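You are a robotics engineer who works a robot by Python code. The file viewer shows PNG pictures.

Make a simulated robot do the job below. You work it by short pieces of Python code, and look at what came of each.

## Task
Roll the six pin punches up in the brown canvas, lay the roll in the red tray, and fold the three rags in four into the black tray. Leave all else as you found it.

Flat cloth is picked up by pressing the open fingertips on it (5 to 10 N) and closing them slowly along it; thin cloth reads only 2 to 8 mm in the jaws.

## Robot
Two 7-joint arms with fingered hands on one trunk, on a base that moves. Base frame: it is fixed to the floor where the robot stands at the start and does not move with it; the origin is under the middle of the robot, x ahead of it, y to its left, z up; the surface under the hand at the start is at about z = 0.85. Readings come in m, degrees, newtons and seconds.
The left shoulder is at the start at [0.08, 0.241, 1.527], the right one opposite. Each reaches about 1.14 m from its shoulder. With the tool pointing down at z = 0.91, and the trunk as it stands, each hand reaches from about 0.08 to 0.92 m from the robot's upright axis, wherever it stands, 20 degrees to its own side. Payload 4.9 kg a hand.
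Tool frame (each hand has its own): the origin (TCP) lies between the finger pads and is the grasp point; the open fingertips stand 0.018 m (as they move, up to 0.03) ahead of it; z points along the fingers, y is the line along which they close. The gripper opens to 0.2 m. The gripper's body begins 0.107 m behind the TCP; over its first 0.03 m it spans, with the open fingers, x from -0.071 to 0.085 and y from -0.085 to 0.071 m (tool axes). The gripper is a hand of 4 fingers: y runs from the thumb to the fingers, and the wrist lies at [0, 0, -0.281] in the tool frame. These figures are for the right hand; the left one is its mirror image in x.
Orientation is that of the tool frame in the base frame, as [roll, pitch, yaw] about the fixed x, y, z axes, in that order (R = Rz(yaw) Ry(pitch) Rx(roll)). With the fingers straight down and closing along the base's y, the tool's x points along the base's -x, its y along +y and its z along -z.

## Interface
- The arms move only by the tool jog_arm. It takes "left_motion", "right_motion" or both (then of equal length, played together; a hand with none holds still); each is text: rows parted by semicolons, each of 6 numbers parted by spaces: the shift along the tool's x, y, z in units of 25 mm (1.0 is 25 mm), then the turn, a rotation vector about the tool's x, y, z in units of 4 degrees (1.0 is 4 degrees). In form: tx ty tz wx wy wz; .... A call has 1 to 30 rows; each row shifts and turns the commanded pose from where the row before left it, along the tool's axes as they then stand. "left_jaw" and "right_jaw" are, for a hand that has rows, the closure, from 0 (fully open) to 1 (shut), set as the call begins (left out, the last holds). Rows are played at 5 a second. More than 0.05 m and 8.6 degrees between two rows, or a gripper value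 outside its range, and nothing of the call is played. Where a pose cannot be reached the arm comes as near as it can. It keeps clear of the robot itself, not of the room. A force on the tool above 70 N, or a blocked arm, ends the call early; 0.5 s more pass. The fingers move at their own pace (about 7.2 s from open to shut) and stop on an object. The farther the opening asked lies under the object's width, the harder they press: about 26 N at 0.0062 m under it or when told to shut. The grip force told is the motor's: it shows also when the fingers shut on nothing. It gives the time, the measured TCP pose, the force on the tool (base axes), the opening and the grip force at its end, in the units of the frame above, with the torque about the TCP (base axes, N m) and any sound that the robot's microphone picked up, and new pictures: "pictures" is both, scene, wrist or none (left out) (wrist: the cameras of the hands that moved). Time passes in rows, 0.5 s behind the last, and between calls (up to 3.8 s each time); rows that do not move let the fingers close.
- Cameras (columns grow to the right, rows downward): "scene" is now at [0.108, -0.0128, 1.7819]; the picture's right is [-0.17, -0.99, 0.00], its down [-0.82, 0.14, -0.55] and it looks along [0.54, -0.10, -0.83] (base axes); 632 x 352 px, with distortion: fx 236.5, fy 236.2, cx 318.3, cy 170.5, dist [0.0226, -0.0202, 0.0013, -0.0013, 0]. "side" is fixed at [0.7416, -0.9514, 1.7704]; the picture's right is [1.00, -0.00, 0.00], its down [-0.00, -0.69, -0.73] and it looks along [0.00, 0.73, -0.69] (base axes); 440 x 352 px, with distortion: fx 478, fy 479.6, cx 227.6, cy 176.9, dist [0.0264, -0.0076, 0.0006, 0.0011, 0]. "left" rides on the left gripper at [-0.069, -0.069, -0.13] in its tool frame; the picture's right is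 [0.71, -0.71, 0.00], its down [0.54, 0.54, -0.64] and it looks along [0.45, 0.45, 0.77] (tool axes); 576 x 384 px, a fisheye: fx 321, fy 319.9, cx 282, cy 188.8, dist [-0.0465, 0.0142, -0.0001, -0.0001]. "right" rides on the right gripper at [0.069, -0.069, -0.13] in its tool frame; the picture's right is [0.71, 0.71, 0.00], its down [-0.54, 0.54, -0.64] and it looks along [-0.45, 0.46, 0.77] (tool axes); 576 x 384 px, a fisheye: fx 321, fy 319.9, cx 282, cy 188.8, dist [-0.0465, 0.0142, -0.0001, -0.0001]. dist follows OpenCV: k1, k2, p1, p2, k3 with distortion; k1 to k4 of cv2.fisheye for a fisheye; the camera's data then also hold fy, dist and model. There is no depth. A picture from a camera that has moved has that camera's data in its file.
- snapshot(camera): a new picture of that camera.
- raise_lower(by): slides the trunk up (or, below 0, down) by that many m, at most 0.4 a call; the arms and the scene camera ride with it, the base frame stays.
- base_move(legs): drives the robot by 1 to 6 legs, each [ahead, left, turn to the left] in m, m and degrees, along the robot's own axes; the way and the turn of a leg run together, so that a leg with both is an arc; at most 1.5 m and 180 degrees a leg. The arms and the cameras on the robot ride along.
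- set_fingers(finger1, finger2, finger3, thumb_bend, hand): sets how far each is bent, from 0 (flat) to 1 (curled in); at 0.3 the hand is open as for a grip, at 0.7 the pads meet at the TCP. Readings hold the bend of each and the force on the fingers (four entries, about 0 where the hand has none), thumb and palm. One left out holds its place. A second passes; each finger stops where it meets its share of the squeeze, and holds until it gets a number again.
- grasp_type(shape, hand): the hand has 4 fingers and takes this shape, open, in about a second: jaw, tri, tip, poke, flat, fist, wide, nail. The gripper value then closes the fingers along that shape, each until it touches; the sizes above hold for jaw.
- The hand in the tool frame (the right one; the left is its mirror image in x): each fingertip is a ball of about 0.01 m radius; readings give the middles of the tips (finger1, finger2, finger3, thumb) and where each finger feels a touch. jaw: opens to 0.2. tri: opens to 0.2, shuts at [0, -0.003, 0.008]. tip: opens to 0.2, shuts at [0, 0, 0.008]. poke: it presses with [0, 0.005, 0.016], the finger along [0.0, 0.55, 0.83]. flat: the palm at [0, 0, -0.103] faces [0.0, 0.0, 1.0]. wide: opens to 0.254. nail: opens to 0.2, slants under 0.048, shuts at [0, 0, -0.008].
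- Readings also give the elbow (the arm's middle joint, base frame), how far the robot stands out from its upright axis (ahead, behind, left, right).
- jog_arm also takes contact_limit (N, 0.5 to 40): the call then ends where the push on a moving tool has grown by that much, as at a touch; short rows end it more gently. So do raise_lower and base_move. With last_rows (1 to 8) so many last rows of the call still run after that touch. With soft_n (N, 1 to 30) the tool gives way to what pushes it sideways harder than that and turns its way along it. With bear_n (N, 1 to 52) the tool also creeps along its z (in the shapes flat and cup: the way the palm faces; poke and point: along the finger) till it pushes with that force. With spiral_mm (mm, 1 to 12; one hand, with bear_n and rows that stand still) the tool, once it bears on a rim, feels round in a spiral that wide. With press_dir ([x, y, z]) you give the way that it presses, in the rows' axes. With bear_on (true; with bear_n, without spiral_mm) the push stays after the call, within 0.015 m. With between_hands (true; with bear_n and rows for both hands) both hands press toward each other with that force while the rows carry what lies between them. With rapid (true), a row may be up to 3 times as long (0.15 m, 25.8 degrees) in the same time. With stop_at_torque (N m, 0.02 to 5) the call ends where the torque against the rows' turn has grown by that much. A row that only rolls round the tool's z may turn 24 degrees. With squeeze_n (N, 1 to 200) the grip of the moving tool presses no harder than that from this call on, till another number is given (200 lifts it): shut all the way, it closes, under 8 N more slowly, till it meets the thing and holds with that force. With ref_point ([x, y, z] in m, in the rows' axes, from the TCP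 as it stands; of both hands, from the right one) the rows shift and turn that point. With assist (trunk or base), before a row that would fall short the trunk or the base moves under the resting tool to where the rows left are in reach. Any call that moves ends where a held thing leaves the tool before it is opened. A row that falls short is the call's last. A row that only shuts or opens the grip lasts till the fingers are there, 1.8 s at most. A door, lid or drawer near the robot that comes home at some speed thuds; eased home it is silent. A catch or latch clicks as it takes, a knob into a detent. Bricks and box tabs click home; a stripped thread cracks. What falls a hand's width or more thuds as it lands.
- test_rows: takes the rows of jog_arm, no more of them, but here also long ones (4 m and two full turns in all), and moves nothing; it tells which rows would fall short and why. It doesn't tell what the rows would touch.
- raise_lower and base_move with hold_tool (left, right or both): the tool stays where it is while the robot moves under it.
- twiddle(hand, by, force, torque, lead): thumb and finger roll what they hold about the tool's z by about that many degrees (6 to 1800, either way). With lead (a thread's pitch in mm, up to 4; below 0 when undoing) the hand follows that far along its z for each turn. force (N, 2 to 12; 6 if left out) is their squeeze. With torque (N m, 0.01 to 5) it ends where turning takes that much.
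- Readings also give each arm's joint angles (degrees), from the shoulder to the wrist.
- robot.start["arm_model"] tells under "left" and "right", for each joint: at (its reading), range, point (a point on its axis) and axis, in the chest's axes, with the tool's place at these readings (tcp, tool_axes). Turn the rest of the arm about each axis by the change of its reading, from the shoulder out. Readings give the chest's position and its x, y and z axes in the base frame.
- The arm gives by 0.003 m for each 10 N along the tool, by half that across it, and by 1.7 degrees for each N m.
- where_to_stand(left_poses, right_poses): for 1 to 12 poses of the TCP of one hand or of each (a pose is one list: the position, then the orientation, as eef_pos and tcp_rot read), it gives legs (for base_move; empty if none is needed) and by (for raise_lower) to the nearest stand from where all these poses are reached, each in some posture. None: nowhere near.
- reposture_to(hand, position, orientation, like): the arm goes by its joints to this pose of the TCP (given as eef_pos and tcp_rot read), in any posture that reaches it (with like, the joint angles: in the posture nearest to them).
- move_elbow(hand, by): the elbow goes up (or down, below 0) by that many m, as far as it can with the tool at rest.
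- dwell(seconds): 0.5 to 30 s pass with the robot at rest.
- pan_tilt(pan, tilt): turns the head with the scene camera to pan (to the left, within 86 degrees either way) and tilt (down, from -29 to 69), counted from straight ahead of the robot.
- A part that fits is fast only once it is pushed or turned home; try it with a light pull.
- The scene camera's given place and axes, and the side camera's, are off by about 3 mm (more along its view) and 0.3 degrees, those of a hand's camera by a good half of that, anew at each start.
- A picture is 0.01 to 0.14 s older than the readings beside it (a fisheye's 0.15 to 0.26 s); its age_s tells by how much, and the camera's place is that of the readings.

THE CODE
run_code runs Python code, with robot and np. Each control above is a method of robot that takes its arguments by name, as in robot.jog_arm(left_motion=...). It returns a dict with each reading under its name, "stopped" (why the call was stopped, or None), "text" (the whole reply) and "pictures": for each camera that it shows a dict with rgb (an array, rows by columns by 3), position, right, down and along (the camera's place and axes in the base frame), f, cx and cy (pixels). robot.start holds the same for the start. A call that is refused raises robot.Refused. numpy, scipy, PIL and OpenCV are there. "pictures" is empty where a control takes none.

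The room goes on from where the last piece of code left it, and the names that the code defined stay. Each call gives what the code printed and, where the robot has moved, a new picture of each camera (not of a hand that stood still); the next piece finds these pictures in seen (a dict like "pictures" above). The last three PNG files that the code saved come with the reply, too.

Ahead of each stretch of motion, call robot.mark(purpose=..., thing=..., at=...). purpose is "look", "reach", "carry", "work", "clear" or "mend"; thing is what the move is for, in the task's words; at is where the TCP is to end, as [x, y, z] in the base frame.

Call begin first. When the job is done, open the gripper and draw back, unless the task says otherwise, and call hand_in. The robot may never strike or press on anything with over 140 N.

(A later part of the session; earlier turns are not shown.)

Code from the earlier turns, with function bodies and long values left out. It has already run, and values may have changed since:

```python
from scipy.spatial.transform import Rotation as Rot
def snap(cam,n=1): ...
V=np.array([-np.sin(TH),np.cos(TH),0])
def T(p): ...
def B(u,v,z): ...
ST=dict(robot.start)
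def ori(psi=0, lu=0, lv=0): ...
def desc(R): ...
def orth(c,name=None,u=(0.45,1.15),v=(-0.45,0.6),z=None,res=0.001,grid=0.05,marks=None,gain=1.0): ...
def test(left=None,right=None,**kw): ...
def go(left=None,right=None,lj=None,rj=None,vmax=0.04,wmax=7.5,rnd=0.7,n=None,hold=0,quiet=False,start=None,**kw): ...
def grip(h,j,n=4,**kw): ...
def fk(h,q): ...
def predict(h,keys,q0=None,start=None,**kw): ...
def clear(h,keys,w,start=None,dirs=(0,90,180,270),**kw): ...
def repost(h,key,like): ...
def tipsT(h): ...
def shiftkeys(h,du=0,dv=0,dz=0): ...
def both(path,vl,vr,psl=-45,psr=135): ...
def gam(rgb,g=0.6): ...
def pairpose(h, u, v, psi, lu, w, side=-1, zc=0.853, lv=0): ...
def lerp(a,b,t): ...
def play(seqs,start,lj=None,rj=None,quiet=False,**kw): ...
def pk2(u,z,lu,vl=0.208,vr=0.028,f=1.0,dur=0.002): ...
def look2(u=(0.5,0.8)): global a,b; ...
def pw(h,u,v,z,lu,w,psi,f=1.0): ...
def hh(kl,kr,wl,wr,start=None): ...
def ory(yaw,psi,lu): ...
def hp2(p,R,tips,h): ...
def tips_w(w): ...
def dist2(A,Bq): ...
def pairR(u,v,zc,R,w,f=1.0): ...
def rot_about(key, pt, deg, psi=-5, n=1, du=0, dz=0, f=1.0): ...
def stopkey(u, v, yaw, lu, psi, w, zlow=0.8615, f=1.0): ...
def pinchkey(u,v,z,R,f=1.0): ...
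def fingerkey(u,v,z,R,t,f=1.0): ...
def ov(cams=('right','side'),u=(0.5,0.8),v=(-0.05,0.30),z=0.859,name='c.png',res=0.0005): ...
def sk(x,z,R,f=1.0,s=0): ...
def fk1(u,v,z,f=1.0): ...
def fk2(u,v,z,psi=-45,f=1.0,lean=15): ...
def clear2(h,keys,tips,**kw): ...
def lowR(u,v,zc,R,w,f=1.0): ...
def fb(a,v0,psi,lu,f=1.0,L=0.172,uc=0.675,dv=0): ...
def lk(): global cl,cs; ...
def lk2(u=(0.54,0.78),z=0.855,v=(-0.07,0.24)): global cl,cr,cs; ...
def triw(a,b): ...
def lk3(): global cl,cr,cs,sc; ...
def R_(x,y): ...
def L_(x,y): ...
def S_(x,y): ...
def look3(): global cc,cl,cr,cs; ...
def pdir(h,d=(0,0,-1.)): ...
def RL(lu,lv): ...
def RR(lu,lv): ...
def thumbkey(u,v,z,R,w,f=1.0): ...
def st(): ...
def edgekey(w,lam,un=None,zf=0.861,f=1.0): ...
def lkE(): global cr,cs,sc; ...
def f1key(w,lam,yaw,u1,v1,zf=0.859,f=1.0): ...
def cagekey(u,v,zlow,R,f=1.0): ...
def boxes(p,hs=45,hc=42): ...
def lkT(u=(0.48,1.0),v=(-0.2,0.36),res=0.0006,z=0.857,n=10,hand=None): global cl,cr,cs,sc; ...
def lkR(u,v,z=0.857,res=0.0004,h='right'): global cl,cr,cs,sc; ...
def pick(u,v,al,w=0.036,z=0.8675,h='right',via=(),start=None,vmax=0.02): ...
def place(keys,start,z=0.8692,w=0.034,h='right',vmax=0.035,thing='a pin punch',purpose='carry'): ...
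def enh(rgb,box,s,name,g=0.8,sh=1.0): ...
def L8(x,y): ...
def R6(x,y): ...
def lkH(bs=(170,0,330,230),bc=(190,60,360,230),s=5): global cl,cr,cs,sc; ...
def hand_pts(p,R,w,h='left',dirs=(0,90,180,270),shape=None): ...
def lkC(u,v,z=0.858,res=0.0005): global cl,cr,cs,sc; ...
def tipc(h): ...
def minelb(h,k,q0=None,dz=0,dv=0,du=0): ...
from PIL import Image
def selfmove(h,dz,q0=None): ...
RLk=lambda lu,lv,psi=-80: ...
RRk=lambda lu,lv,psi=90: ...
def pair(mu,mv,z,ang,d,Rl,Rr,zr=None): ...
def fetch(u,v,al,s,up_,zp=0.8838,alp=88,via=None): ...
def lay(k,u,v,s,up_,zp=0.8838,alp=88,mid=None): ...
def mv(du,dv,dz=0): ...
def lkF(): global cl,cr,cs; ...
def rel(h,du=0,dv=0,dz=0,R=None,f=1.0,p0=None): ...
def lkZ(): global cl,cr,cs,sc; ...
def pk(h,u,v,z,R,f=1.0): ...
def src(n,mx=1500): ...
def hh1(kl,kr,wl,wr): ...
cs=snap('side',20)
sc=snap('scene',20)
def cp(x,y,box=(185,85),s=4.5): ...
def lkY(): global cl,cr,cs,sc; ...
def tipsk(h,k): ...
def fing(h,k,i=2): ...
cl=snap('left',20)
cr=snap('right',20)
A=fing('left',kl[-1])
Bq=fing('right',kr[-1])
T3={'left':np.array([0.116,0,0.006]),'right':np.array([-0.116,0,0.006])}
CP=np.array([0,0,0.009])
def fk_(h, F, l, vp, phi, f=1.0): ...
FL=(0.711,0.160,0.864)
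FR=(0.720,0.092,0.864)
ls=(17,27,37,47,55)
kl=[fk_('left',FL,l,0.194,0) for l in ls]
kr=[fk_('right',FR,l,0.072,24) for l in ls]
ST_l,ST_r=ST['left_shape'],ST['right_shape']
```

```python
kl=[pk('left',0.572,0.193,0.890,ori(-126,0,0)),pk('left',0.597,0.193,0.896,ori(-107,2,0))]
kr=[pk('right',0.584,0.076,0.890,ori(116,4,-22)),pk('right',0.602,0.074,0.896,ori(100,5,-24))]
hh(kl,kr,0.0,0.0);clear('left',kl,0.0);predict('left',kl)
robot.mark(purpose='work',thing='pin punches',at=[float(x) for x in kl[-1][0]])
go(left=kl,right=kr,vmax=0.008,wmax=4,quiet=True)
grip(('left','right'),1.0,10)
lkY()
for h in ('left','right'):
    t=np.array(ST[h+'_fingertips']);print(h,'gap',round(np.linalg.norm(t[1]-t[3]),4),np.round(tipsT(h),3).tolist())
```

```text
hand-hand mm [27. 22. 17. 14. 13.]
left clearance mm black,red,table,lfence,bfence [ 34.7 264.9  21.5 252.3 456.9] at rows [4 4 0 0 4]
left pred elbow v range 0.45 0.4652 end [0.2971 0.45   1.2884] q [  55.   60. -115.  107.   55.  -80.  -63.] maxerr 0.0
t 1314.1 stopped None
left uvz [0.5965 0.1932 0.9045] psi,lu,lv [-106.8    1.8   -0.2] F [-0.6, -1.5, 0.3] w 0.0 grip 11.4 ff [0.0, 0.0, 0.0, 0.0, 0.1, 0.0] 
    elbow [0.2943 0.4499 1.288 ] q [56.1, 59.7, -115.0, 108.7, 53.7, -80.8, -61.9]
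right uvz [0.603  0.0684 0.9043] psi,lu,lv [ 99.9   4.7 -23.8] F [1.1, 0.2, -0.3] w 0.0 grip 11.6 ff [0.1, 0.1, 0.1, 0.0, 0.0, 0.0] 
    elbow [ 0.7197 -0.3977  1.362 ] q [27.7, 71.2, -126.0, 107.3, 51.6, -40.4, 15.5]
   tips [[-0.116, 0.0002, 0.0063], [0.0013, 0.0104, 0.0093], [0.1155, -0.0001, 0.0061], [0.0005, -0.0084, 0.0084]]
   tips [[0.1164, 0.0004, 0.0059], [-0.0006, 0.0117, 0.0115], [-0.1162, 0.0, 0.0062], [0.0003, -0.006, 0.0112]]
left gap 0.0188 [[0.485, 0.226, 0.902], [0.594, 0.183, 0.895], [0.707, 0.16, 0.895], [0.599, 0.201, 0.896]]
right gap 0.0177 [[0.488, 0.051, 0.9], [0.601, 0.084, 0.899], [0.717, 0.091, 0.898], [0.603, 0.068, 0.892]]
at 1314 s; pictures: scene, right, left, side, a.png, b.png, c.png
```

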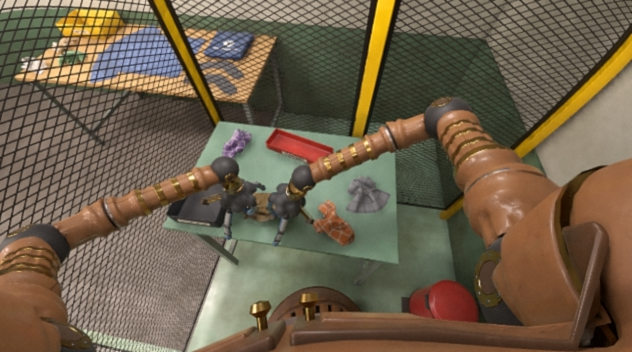

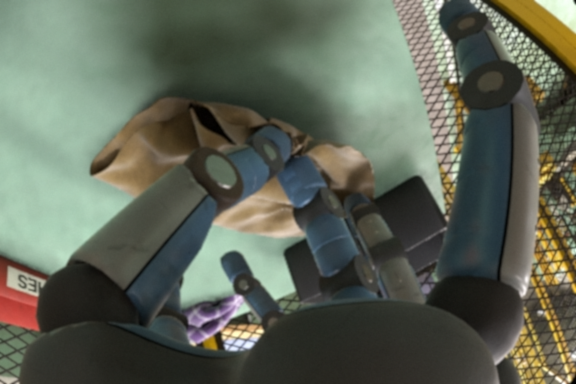

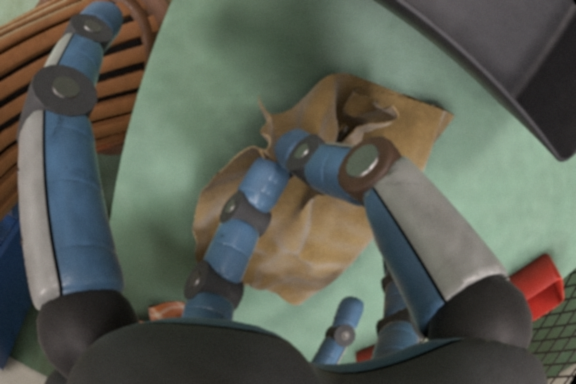

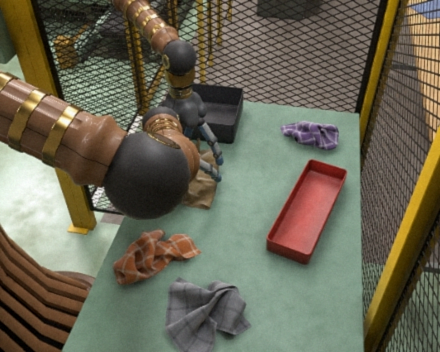

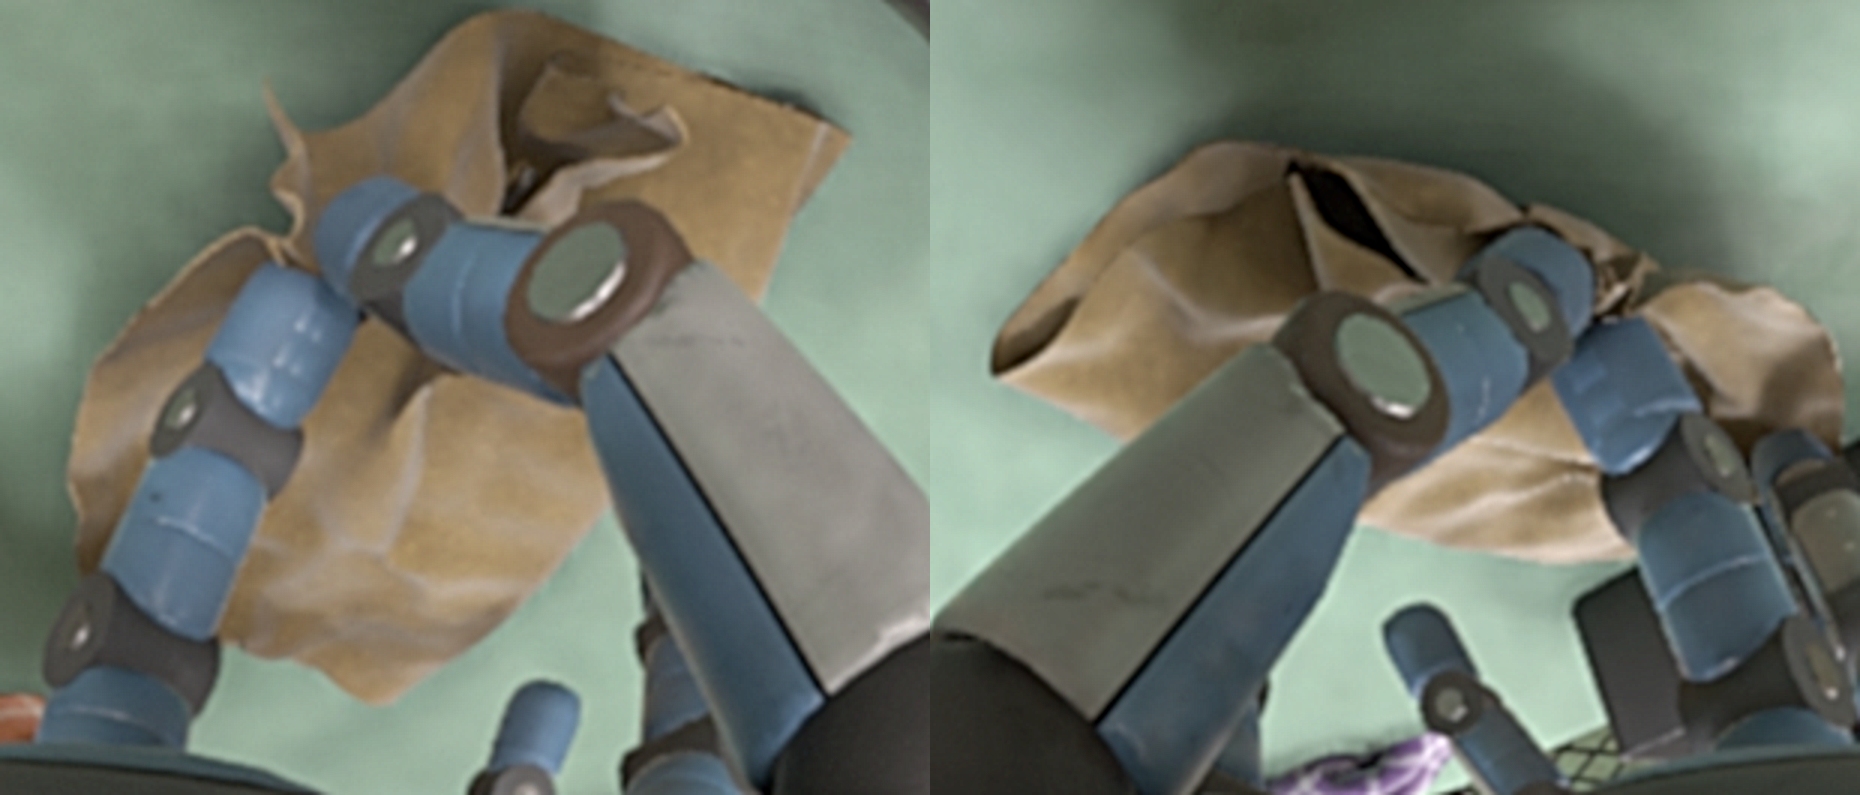

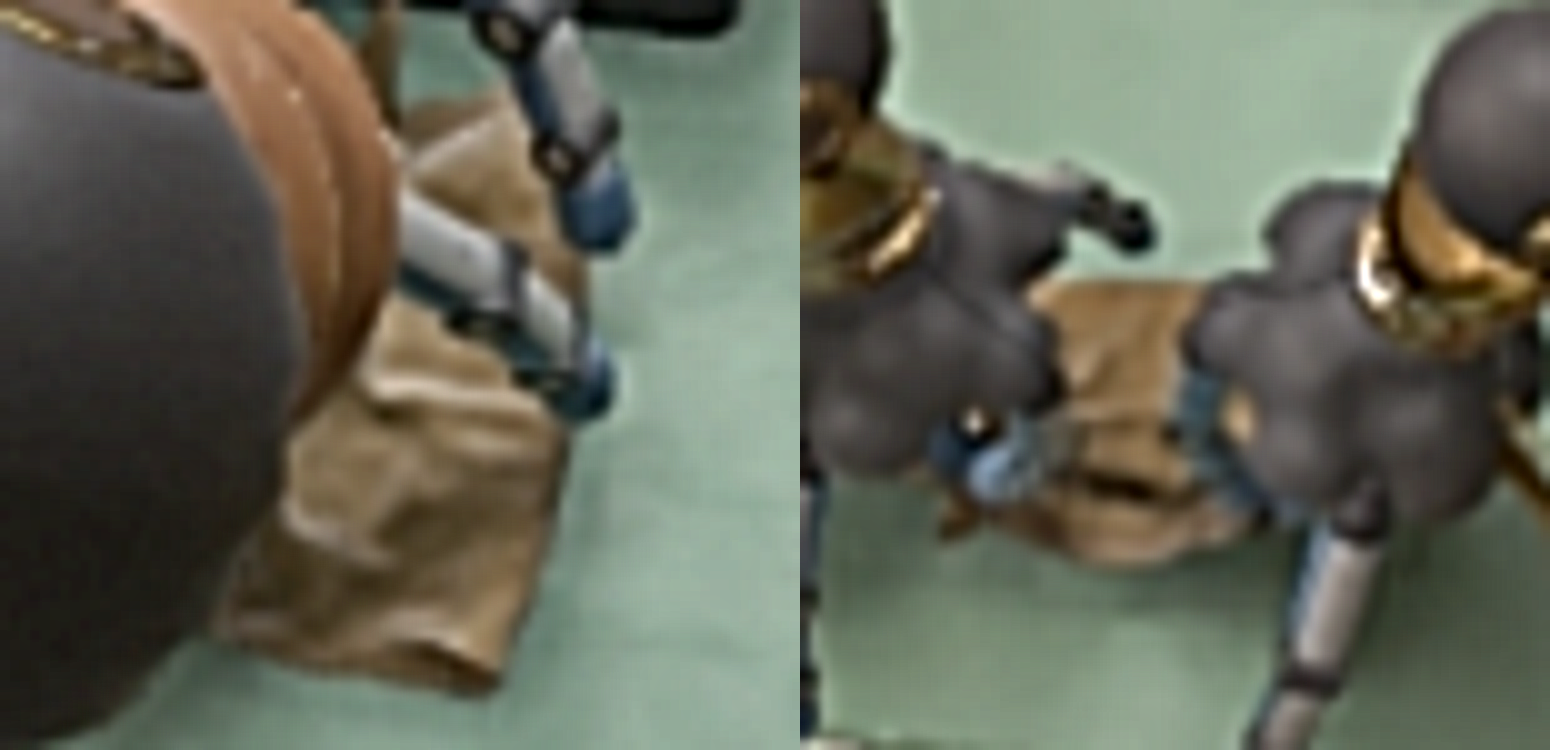

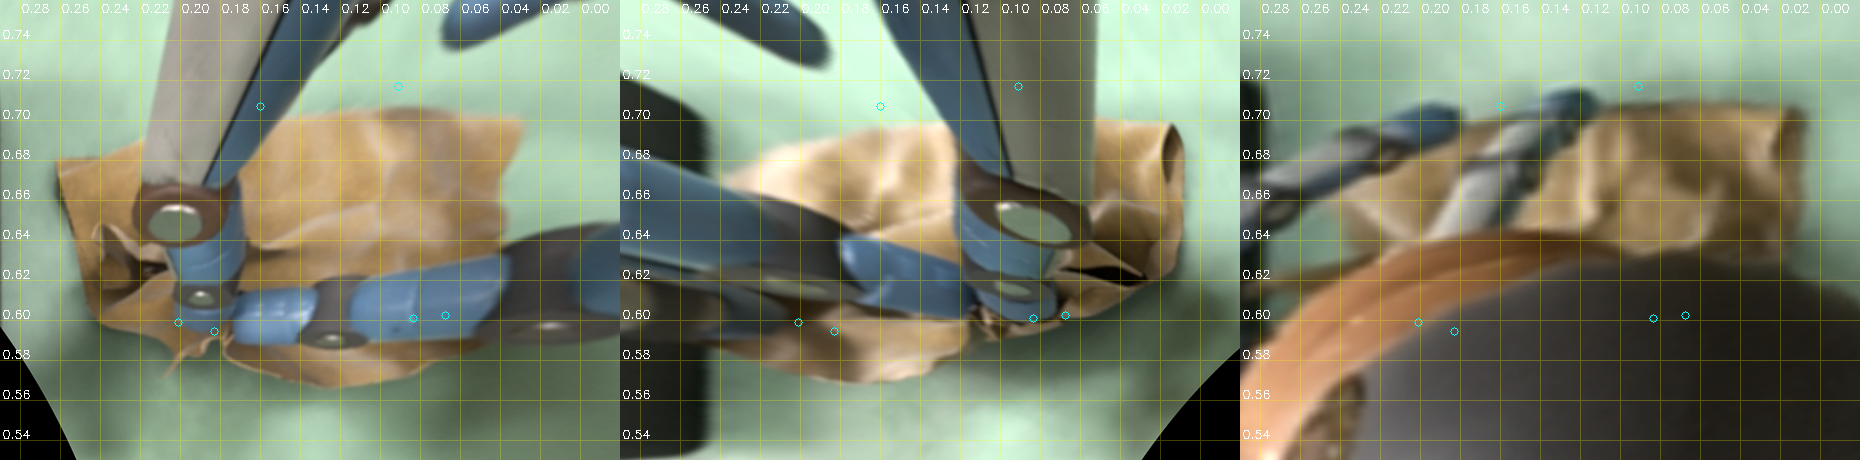

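```python
FL=(0.712,0.160,0.864);FR=(0.720,0.092,0.864)
kl=[fk_('left',(0.716,0.160,0.875),12,0.196,0),fk_('left',FL,18,0.197,0,0.6),fk_('left',(0.710,0.160,0.864),31,0.197,0,0.6)]
kr=[fk_('right',(0.723,0.092,0.875),12,0.069,24),fk_('right',FR,18,0.068,24,0.6),fk_('right',(0.718,0.092,0.864),31,0.068,24,0.6)]
hh(kl,kr,0.0,0.0);predict('left',kl)
robot.mark(purpose='work',thing='pin punches',at=[float(x) for x in kl[-1][0]])
go(left=kl,right=kr,vmax=0.008,wmax=3,hold=2)
lkY()
for h in ('left','right'):
    t=np.array(ST[h+'_fingertips']);print(h,'gap',round(np.linalg.norm(t[1]-t[3]),4),np.round(tipsT(h),3).tolist())
```

```text
hand-hand mm [14. 16. 18. 19. 20. 20. 20. 20.]
left pred elbow v range 0.3778 0.4456 end [0.4265 0.3778 1.306 ] q [  34.   61. -103.   78.   80. -100.  -76.] maxerr 0.0
t 1318.5 stopped None
left uvz [0.621  0.1968 0.9282] psi,lu,lv [-108.9   32.3   -0.7] F [1.7, -2.1, -1.3] w 0.0 grip 12.1 ff [0.0, 0.1, 0.0, 0.0, 0.1, 0.0] 
    elbow [0.4237 0.3809 1.309 ] q [34.4, 61.7, -103.9, 79.3, 80.7, -100.0, -75.5]
right uvz [0.6255 0.0645 0.9288] psi,lu,lv [ 95.7  35.9 -24.6] F [1.3, 1.4, -0.6] w 0.0 grip 11.9 ff [0.0, 0.0, 0.0, 0.1, 0.0, 0.0] 
    elbow [ 0.7049 -0.4055  1.331 ] q [29.7, 66.0, -116.0, 84.6, 115.7, -52.0, -39.4]
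    err left [ 0.0005 -0.0001 -0.    ] 0.16 rows 19
    err right [-0.0003 -0.     -0.0002] 0.3 rows 19
    ["left joints allow a turn about the tool's z of: [90.0, -250.0]", "right joints allow a turn about the tool's z of: [240.0, -130.0]", 'stops so far: 1']
left gap 0.0188 [[0.525, 0.234, 0.982], [0.614, 0.187, 0.921], [0.71, 0.16, 0.864], [0.619, 0.205, 0.92]]
right gap 0.0177 [[0.526, 0.042, 0.986], [0.62, 0.08, 0.925], [0.717, 0.092, 0.863], [0.619, 0.063, 0.918]]
at 1319 s; pictures: scene, right, left, side, a.png, b.png, c.png
```

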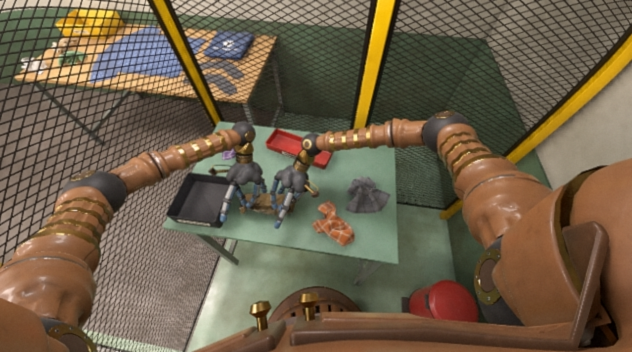

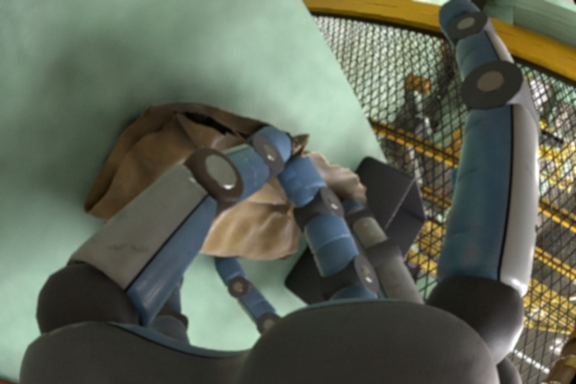

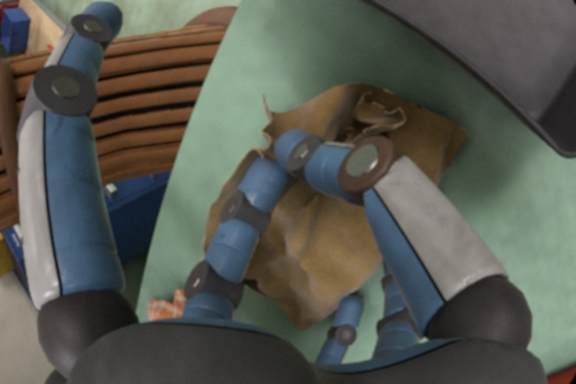

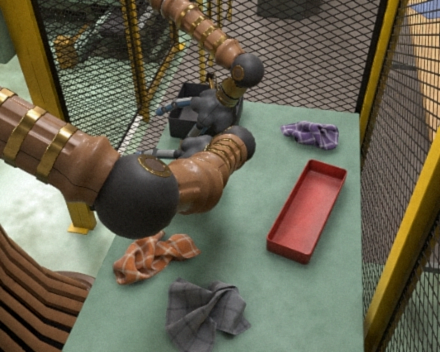

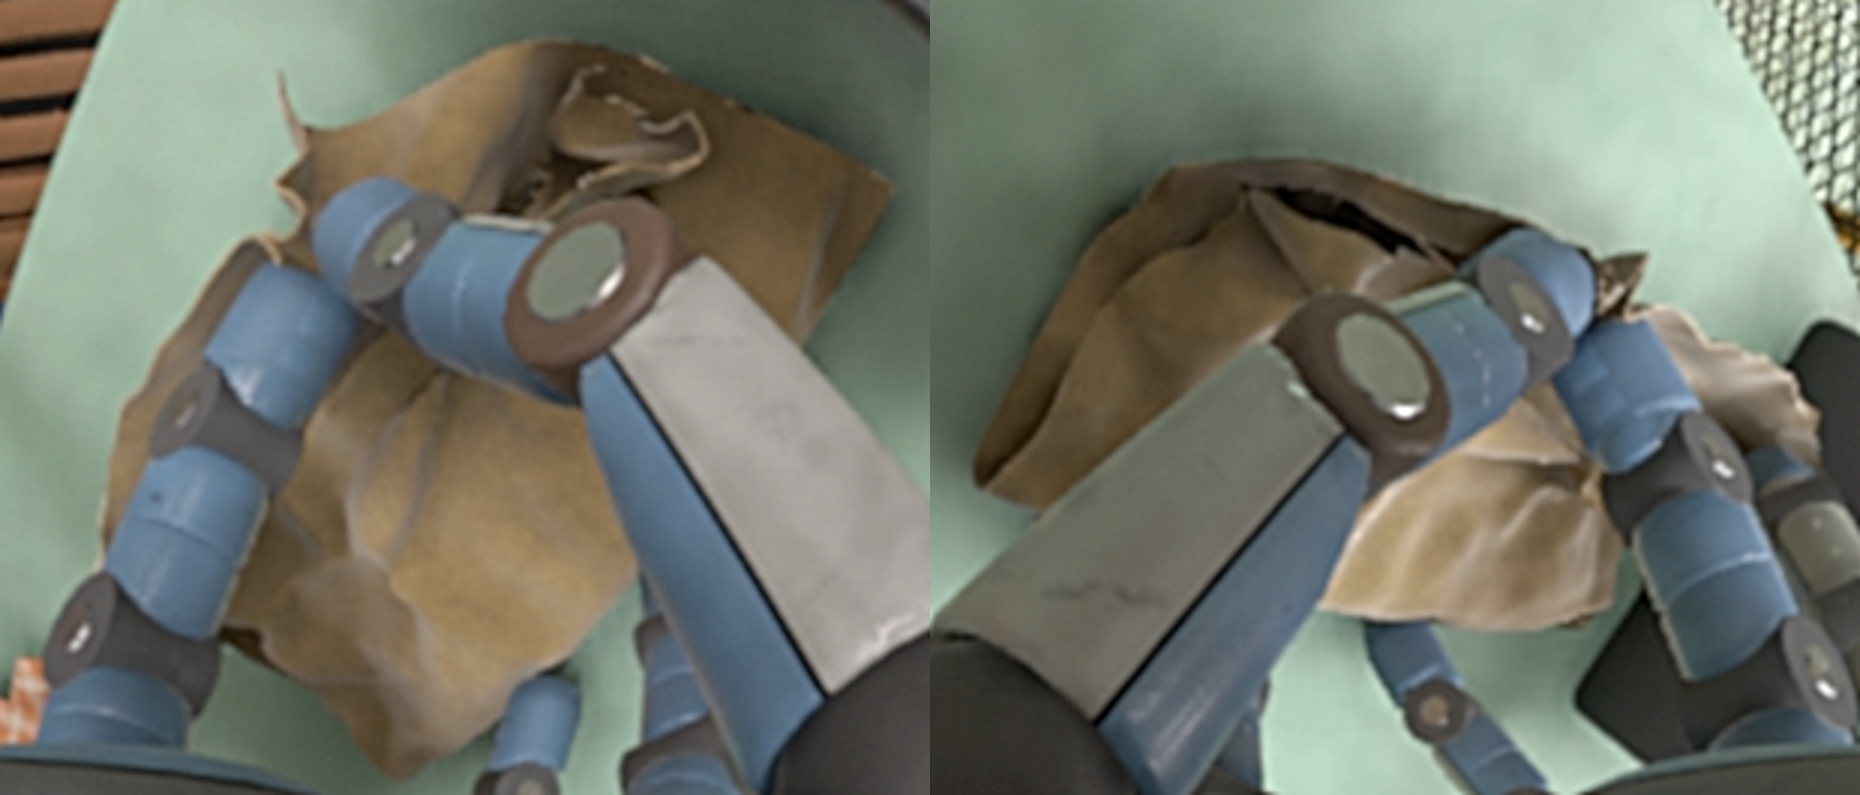

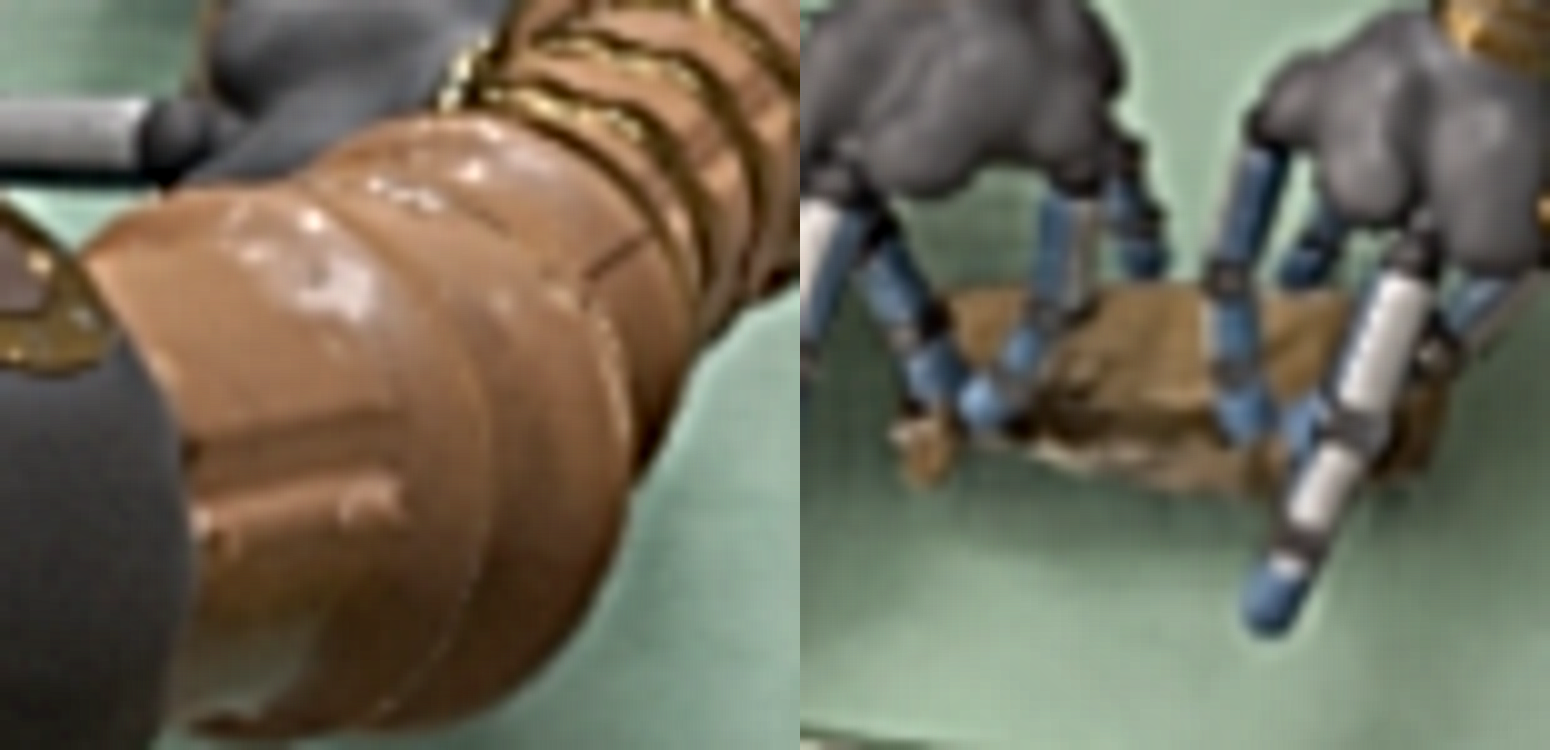

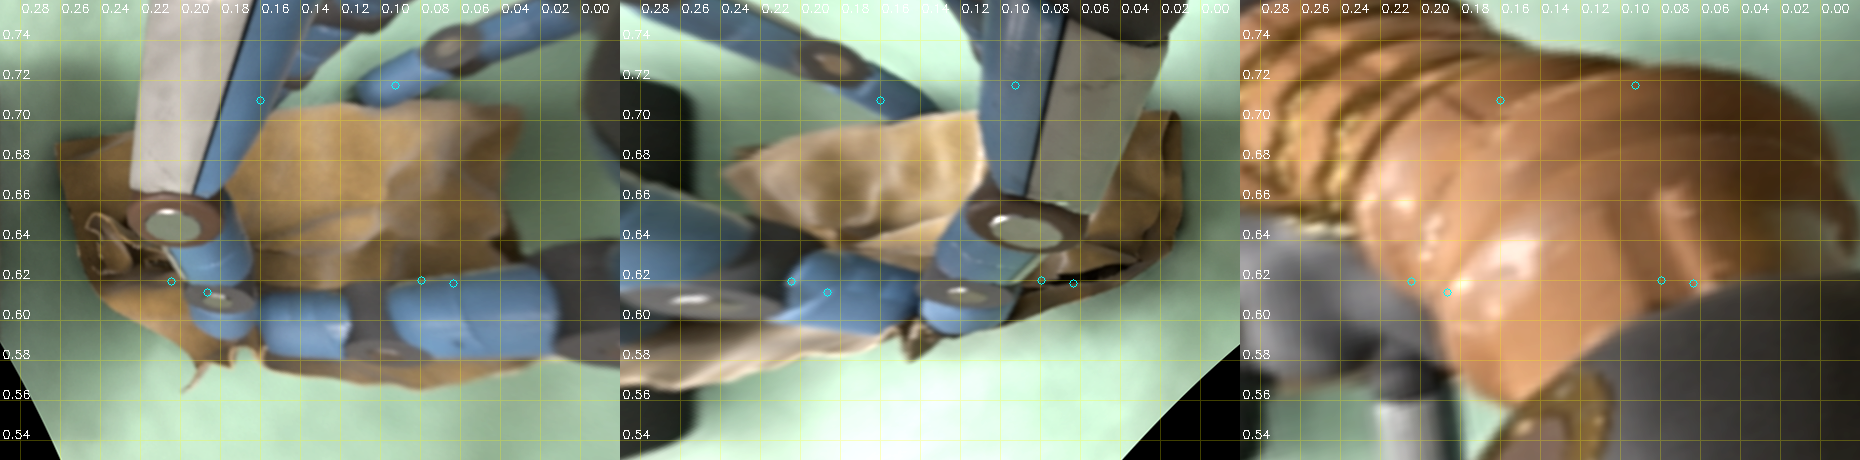

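```python
kl=[fk_('left',(0.708,0.160,0.864),39,0.197,0),fk_('left',(0.707,0.160,0.864),46,0.197,0)]
kr=[fk_('right',(0.717,0.092,0.864),39,0.068,24),fk_('right',(0.716,0.092,0.864),46,0.068,24)]
hh(kl,kr,0.0,0.0);predict('left',kl)
robot.mark(purpose='work',thing='pin punches',at=[float(x) for x in kl[-1][0]])
go(left=kl,right=kr,vmax=0.005,wmax=2.2,hold=2)
def lkX():
    global cl,cr,cs,sc
    cl=snap('left',6);cr=snap('right',6);sc=snap('scene',16)
    A=enh(cl['rgb'],(170,60,490,345),3,None,0.7,1.2);Bq=enh(cr['rgb'],(60,50,380,335),3,None,0.7,1.2)
    Image.fromarray(np.hstack([A,Bq])).save('a.png')
    _=enh(sc['rgb'],(228,165,308,230),14,'b.png',0.7,1.2)
    Image.fromarray(np.hstack([orth(c,None,u=(0.56,0.76),v=(-0.02,0.29),z=0.862,res=0.0005,gain=1.5,grid=0.02,marks=tipsT('left')+tipsT('right')) for c in (cl,cr,sc)])).save('c.png')
    for h in ('left','right'):
        t=np.array(ST[h+'_fingertips']);print(h,'gap',round(np.linalg.norm(t[1]-t[3]),4),np.round(tipsT(h),3).tolist(),ST[h+'_finger forces'])
lkX()
```

```text
hand-hand mm [20. 20. 20. 20.]
left pred elbow v range 0.3121 0.3701 end [0.4863 0.3121 1.3139] q [  21.   62. -101.   57.   89. -111.  -85.] maxerr 0.0
t 1321.9 stopped None
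left uvz [0.6375 0.197  0.9489] psi,lu,lv [-109.    47.5   -1. ] F [0.7, -2.0, 0.3] w 0.0 grip 11.4 ff [0.0, 0.1, 0.1, 0.0, 0.1, 0.0] 
    elbow [0.494  0.3185 1.336 ] q [20.7, 66.0, -107.5, 58.6, 96.1, -106.8, -84.0]
right uvz [0.6435 0.0646 0.9507] psi,lu,lv [ 92.2  49.4 -26.3] F [2.8, -0.1, -3.8] w 0.0 grip 11.5 ff [0.0, 0.0, 0.1, 0.1, 0.0, 0.0] 
    elbow [ 0.6933 -0.3812  1.306 ] q [26.8, 61.9, -109.6, 70.5, 128.9, -67.9, -47.7]
    err left [ 0.0002  0.0001 -0.0003] 0.27 rows 11
    err right [-0.0002  0.0001  0.    ] 0.23 rows 11
    ["left joints allow a turn about the tool's z of: [80.0, -260.0]", "right joints allow a turn about the tool's z of: [230.0, -130.0]", 'stops so far: 1']
left gap 0.0188 [[0.56, 0.233, 1.026], [0.629, 0.187, 0.944], [0.707, 0.16, 0.864], [0.634, 0.205, 0.941]] [0.0, 0.1, 0.1, 0.0, 0.1, 0.0]
right gap 0.0183 [[0.562, 0.042, 1.031], [0.638, 0.08, 0.95], [0.716, 0.092, 0.864], [0.634, 0.064, 0.942]] [0.0, 0.0, 0.1, 0.1, 0.0, 0.0]
at 1322 s; pictures: scene, right, left, side, a.png, b.png, c.png
```

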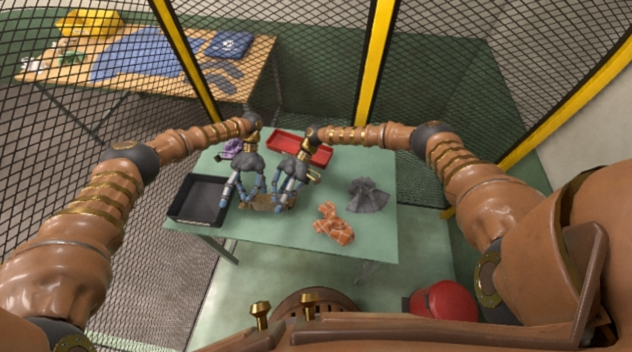

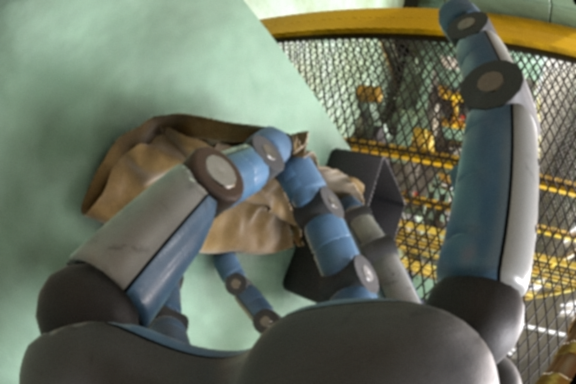

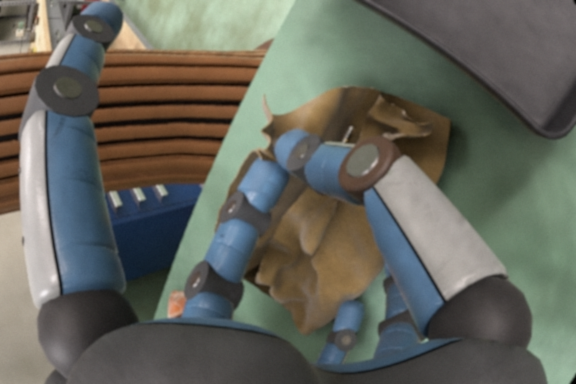

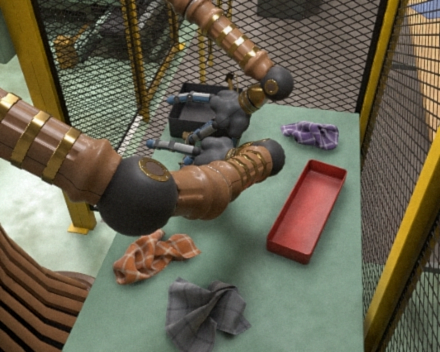

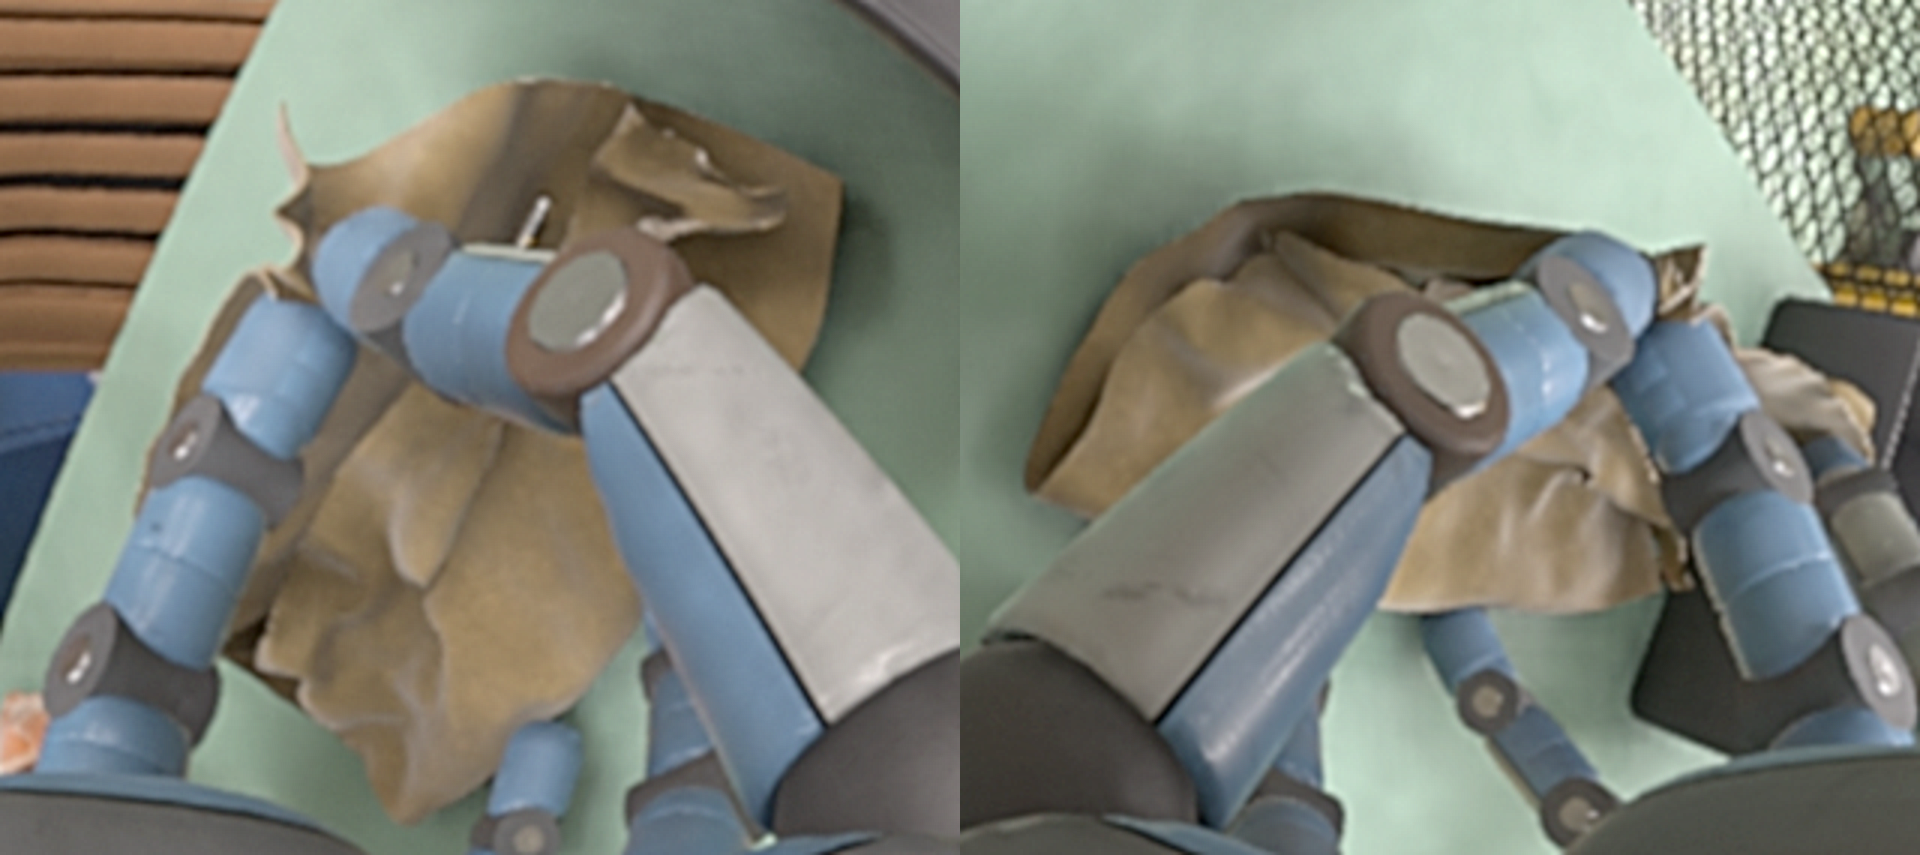

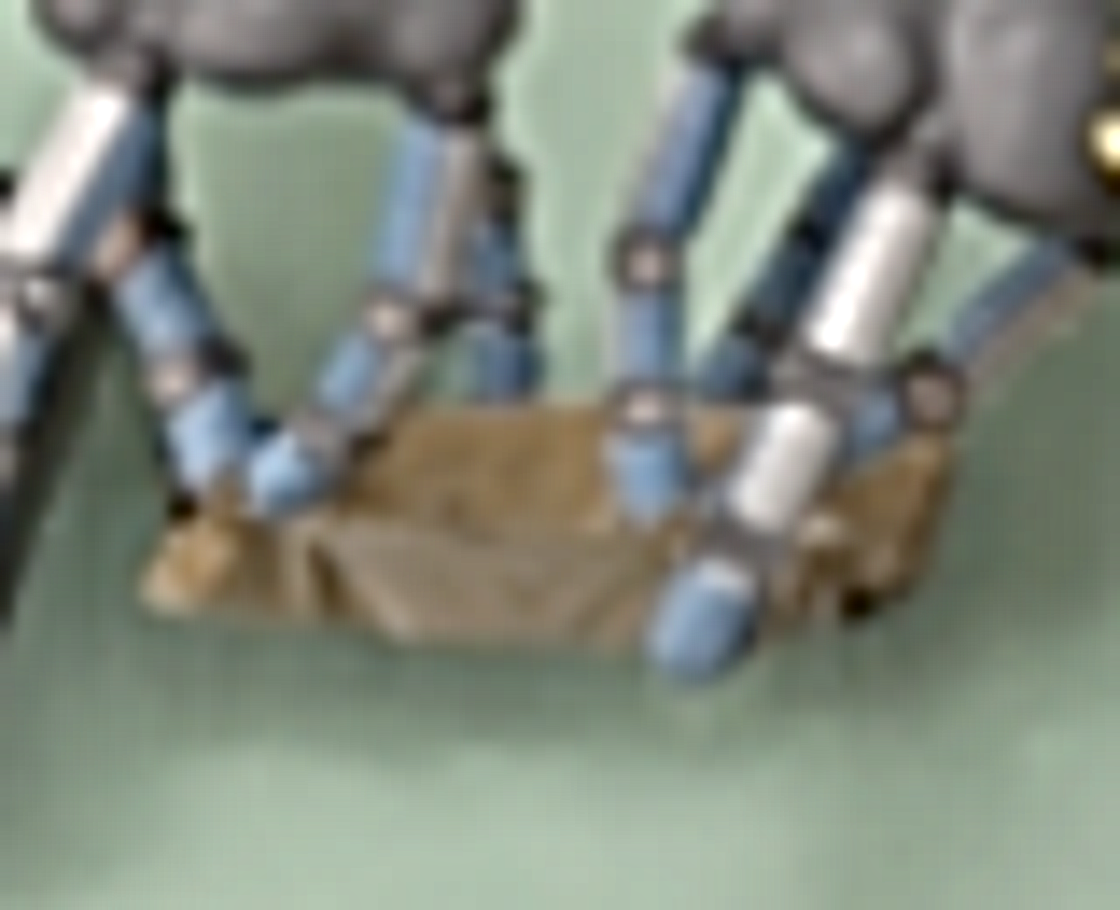

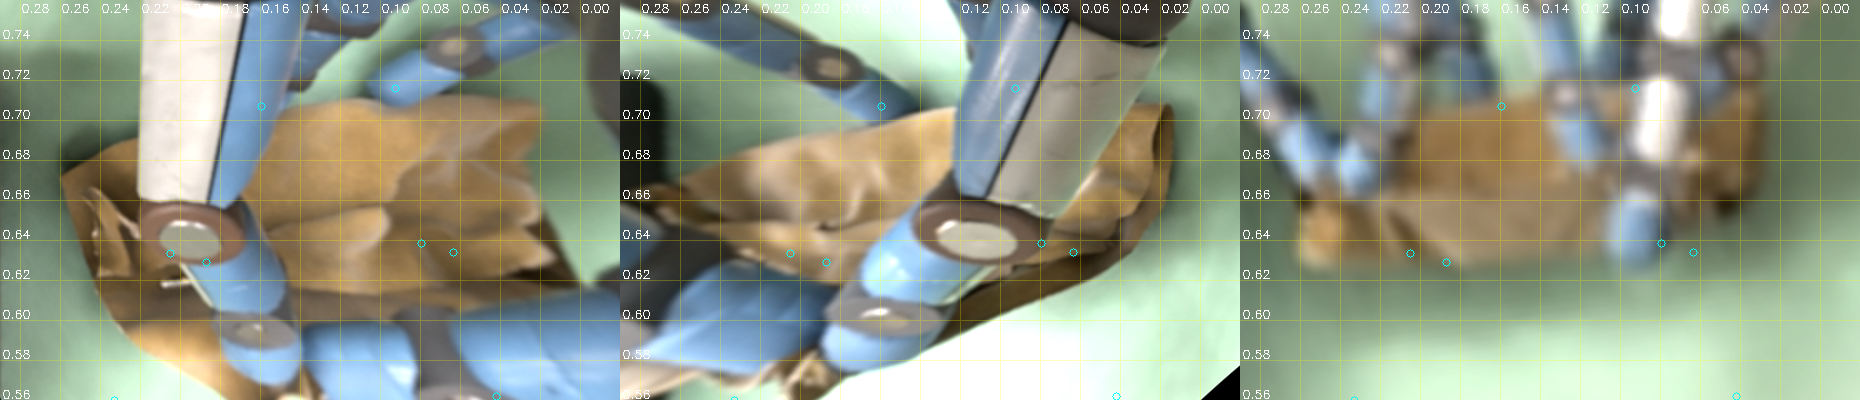

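```python
for lmax in (60,66,72):
    ls=[l for l in (53,60,66,72) if l<=lmax]
    kl=[fk_('left',(0.707-0.0004*(l-46),0.160,0.865),l,0.195,0) for l in ls];kr=[fk_('right',(0.716-0.0004*(l-46),0.092,0.865),l,0.070,24) for l in ls]
    print(lmax);predict('left',kl);predict('right',kr);test(left=kl,right=kr)
hh(kl,kr,0.0,0.0);clear('left',kl,0.0);clear('right',kr,0.0)
```

```text
60
left pred elbow v range 0.1612 0.2998 end [0.547  0.1612 1.3174] q [  -5.   66. -136.   16.  128. -116. -108.] maxerr 0.0004
right pred elbow v range -0.3694 -0.3248 end [ 0.6801 -0.3248  1.2846] q [  19.   58. -104.   51.  139.  -85.  -52.] maxerr 0.0
4 rows: every row is in reach
left fingertips at the last pose, as now bent (base frame): [[0.628, 0.12, 1.059], [0.667, 0.067, 0.963], [0.719, 0.033, 0.865], [0.673, 0.084, 0.959]]
right fingertips at the last pose, as now bent (base frame): [[0.6, -0.062, 1.065], [0.66, -0.037, 0.967], [0.715, -0.036, 0.865], [0.651, -0.052, 0.961]]
66
left pred elbow v range 0.1556 0.2998 end [0.5508 0.158  1.3236] q [  -6.   67. -148.   17.  140. -116. -109.] maxerr 0.0116
right pred elbow v range -0.3695 -0.2891 end [ 0.6695 -0.2891  1.2764] q [  13.   57. -101.   39.  143.  -93.  -54.] maxerr 0.0
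5 rows: left hand would fall short: row 4, 5 (row 4: joint 6 at its end (1 is at the shoulder); short by 0.006 m and 4.0 degrees; the last pose is in reach with the trunk moved by -0.25 m; with assist the robot looks for a place from which the rows are in reach)
left fingertips at the last pose, as now bent (base frame): [[0.646, 0.117, 1.069], [0.675, 0.065, 0.969], [0.716, 0.033, 0.864], [0.68, 0.083, 0.964]]
right fingertips at the last pose, as now bent (base frame): [[0.619, -0.066, 1.075], [0.669, -0.039, 0.972], [0.713, -0.036, 0.865], [0.659, -0.053, 0.967]]
72
left pred elbow v range 0.1567 0.2998 end [0.5549 0.1628 1.333 ] q [  -6.   69. -148.   20.  140. -116. -108.] maxerr 0.0226
right pred elbow v range -0.3695 -0.2169 end [ 0.6416 -0.2169  1.2684] q [   1.   55.  -97.   17.  148. -106.  -59.] maxerr 0.0
6 rows: left hand would fall short: row 4, 5, 6 (row 4: joint 6 at its end (1 is at the shoulder); short by 0.008 m and 5.0 degrees; no clear posture reaches the last pose from here; it does with the base 0.1 m ahead and 0.0 to the left and the trunk moved by -0.15; it does with the tool turned by [-1.0, -27.0, -13.0] degrees about the base axes; with assist the robot looks for a place from which the rows are in reach)
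left fingertips at the last pose, as now bent (base frame): [[0.665, 0.113, 1.077], [0.684, 0.064, 0.973], [0.714, 0.034, 0.865], [0.688, 0.082, 0.968]]
right fingertips at the last pose, as now bent (base frame): [[0.639, -0.069, 1.083], [0.678, -0.04, 0.976], [0.711, -0.035, 0.865], [0.668, -0.054, 0.972]]
hand-hand mm [18. 16. 15. 15. 15. 15.]
left clearance mm black,red,table,lfence,bfence [ 45.9 105.3 -18.5 261.5 134.8] at rows [0 5 5 0 5]
right clearance mm black,red,table,lfence,bfence [185.2  76.2 -21.1 451.1 143.3] at rows [0 5 5 5 5]
at 1322 s; pictures: scene, side
```

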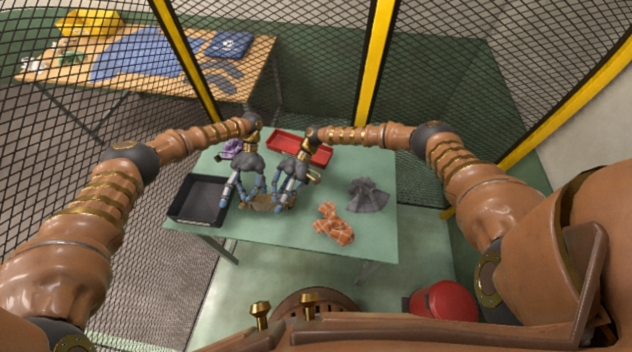

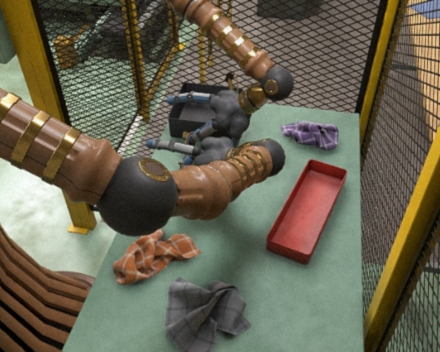

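```python
kl=[fk_('left',(0.700,0.160,0.865),54,0.195,0),fk_('left',(0.690,0.160,0.865),62,0.195,0)]
kr=[fk_('right',(0.707,0.092,0.865),54,0.070,24),fk_('right',(0.695,0.092,0.865),62,0.070,24)]
test(left=kl,right=kr)
robot.mark(purpose='work',thing='pin punches',at=[float(x) for x in kl[-1][0]])
go(left=kl,right=kr,vmax=0.005,wmax=2.0,hold=2)
lkX()
```

```text
4 rows: every row is in reach
left fingertips at the last pose, as now bent (base frame): [[0.623, 0.12, 1.063], [0.659, 0.068, 0.965], [0.708, 0.035, 0.865], [0.665, 0.086, 0.961]]
right fingertips at the last pose, as now bent (base frame): [[0.592, -0.061, 1.069], [0.649, -0.035, 0.969], [0.7, -0.033, 0.865], [0.64, -0.049, 0.963]]
t 1325.4 stopped None
left uvz [0.6476 0.1953 0.9664] psi,lu,lv [-107.6   63.4   -0.5] F [-0.5, -2.4, 0.3] w 0.0 grip 12.2 ff [0.1, 0.1, 0.1, 0.0, 0.0, 0.1] 
    elbow [0.5503 0.1711 1.33  ] q [-4.0, 67.9, -144.6, 21.0, 137.6, -114.6, -106.3]
right uvz [0.65   0.0664 0.9689] psi,lu,lv [ 86.8  63.7 -29.3] F [2.3, 0.9, -0.5] w 0.0 grip 11.5 ff [0.0, 0.1, 0.0, 0.0, 0.0, 0.1] 
    elbow [ 0.6769 -0.3354  1.28  ] q [20.4, 57.3, -103.6, 53.6, 139.0, -84.2, -50.2]
    err left [ 0.0015  0.0004 -0.0003] 0.35 rows 12
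    err right [ 0.0008 -0.0001  0.0003] 0.17 rows 12
    ["left joints allow a turn about the tool's z of: [60.0, -270.0]", "right joints allow a turn about the tool's z of: [230.0, -130.0]", 'stops so far: 1']
left gap 0.0188 [[0.592, 0.23, 1.063], [0.638, 0.185, 0.964], [0.691, 0.162, 0.865], [0.642, 0.203, 0.96]] [0.1, 0.1, 0.1, 0.0, 0.0, 0.1]
right gap 0.0171 [[0.594, 0.046, 1.069], [0.644, 0.082, 0.969], [0.696, 0.092, 0.865], [0.639, 0.067, 0.963]] [0.0, 0.1, 0.0, 0.0, 0.0, 0.1]
at 1326 s; pictures: scene, right, left, side, a.png, b.png, c.png
```

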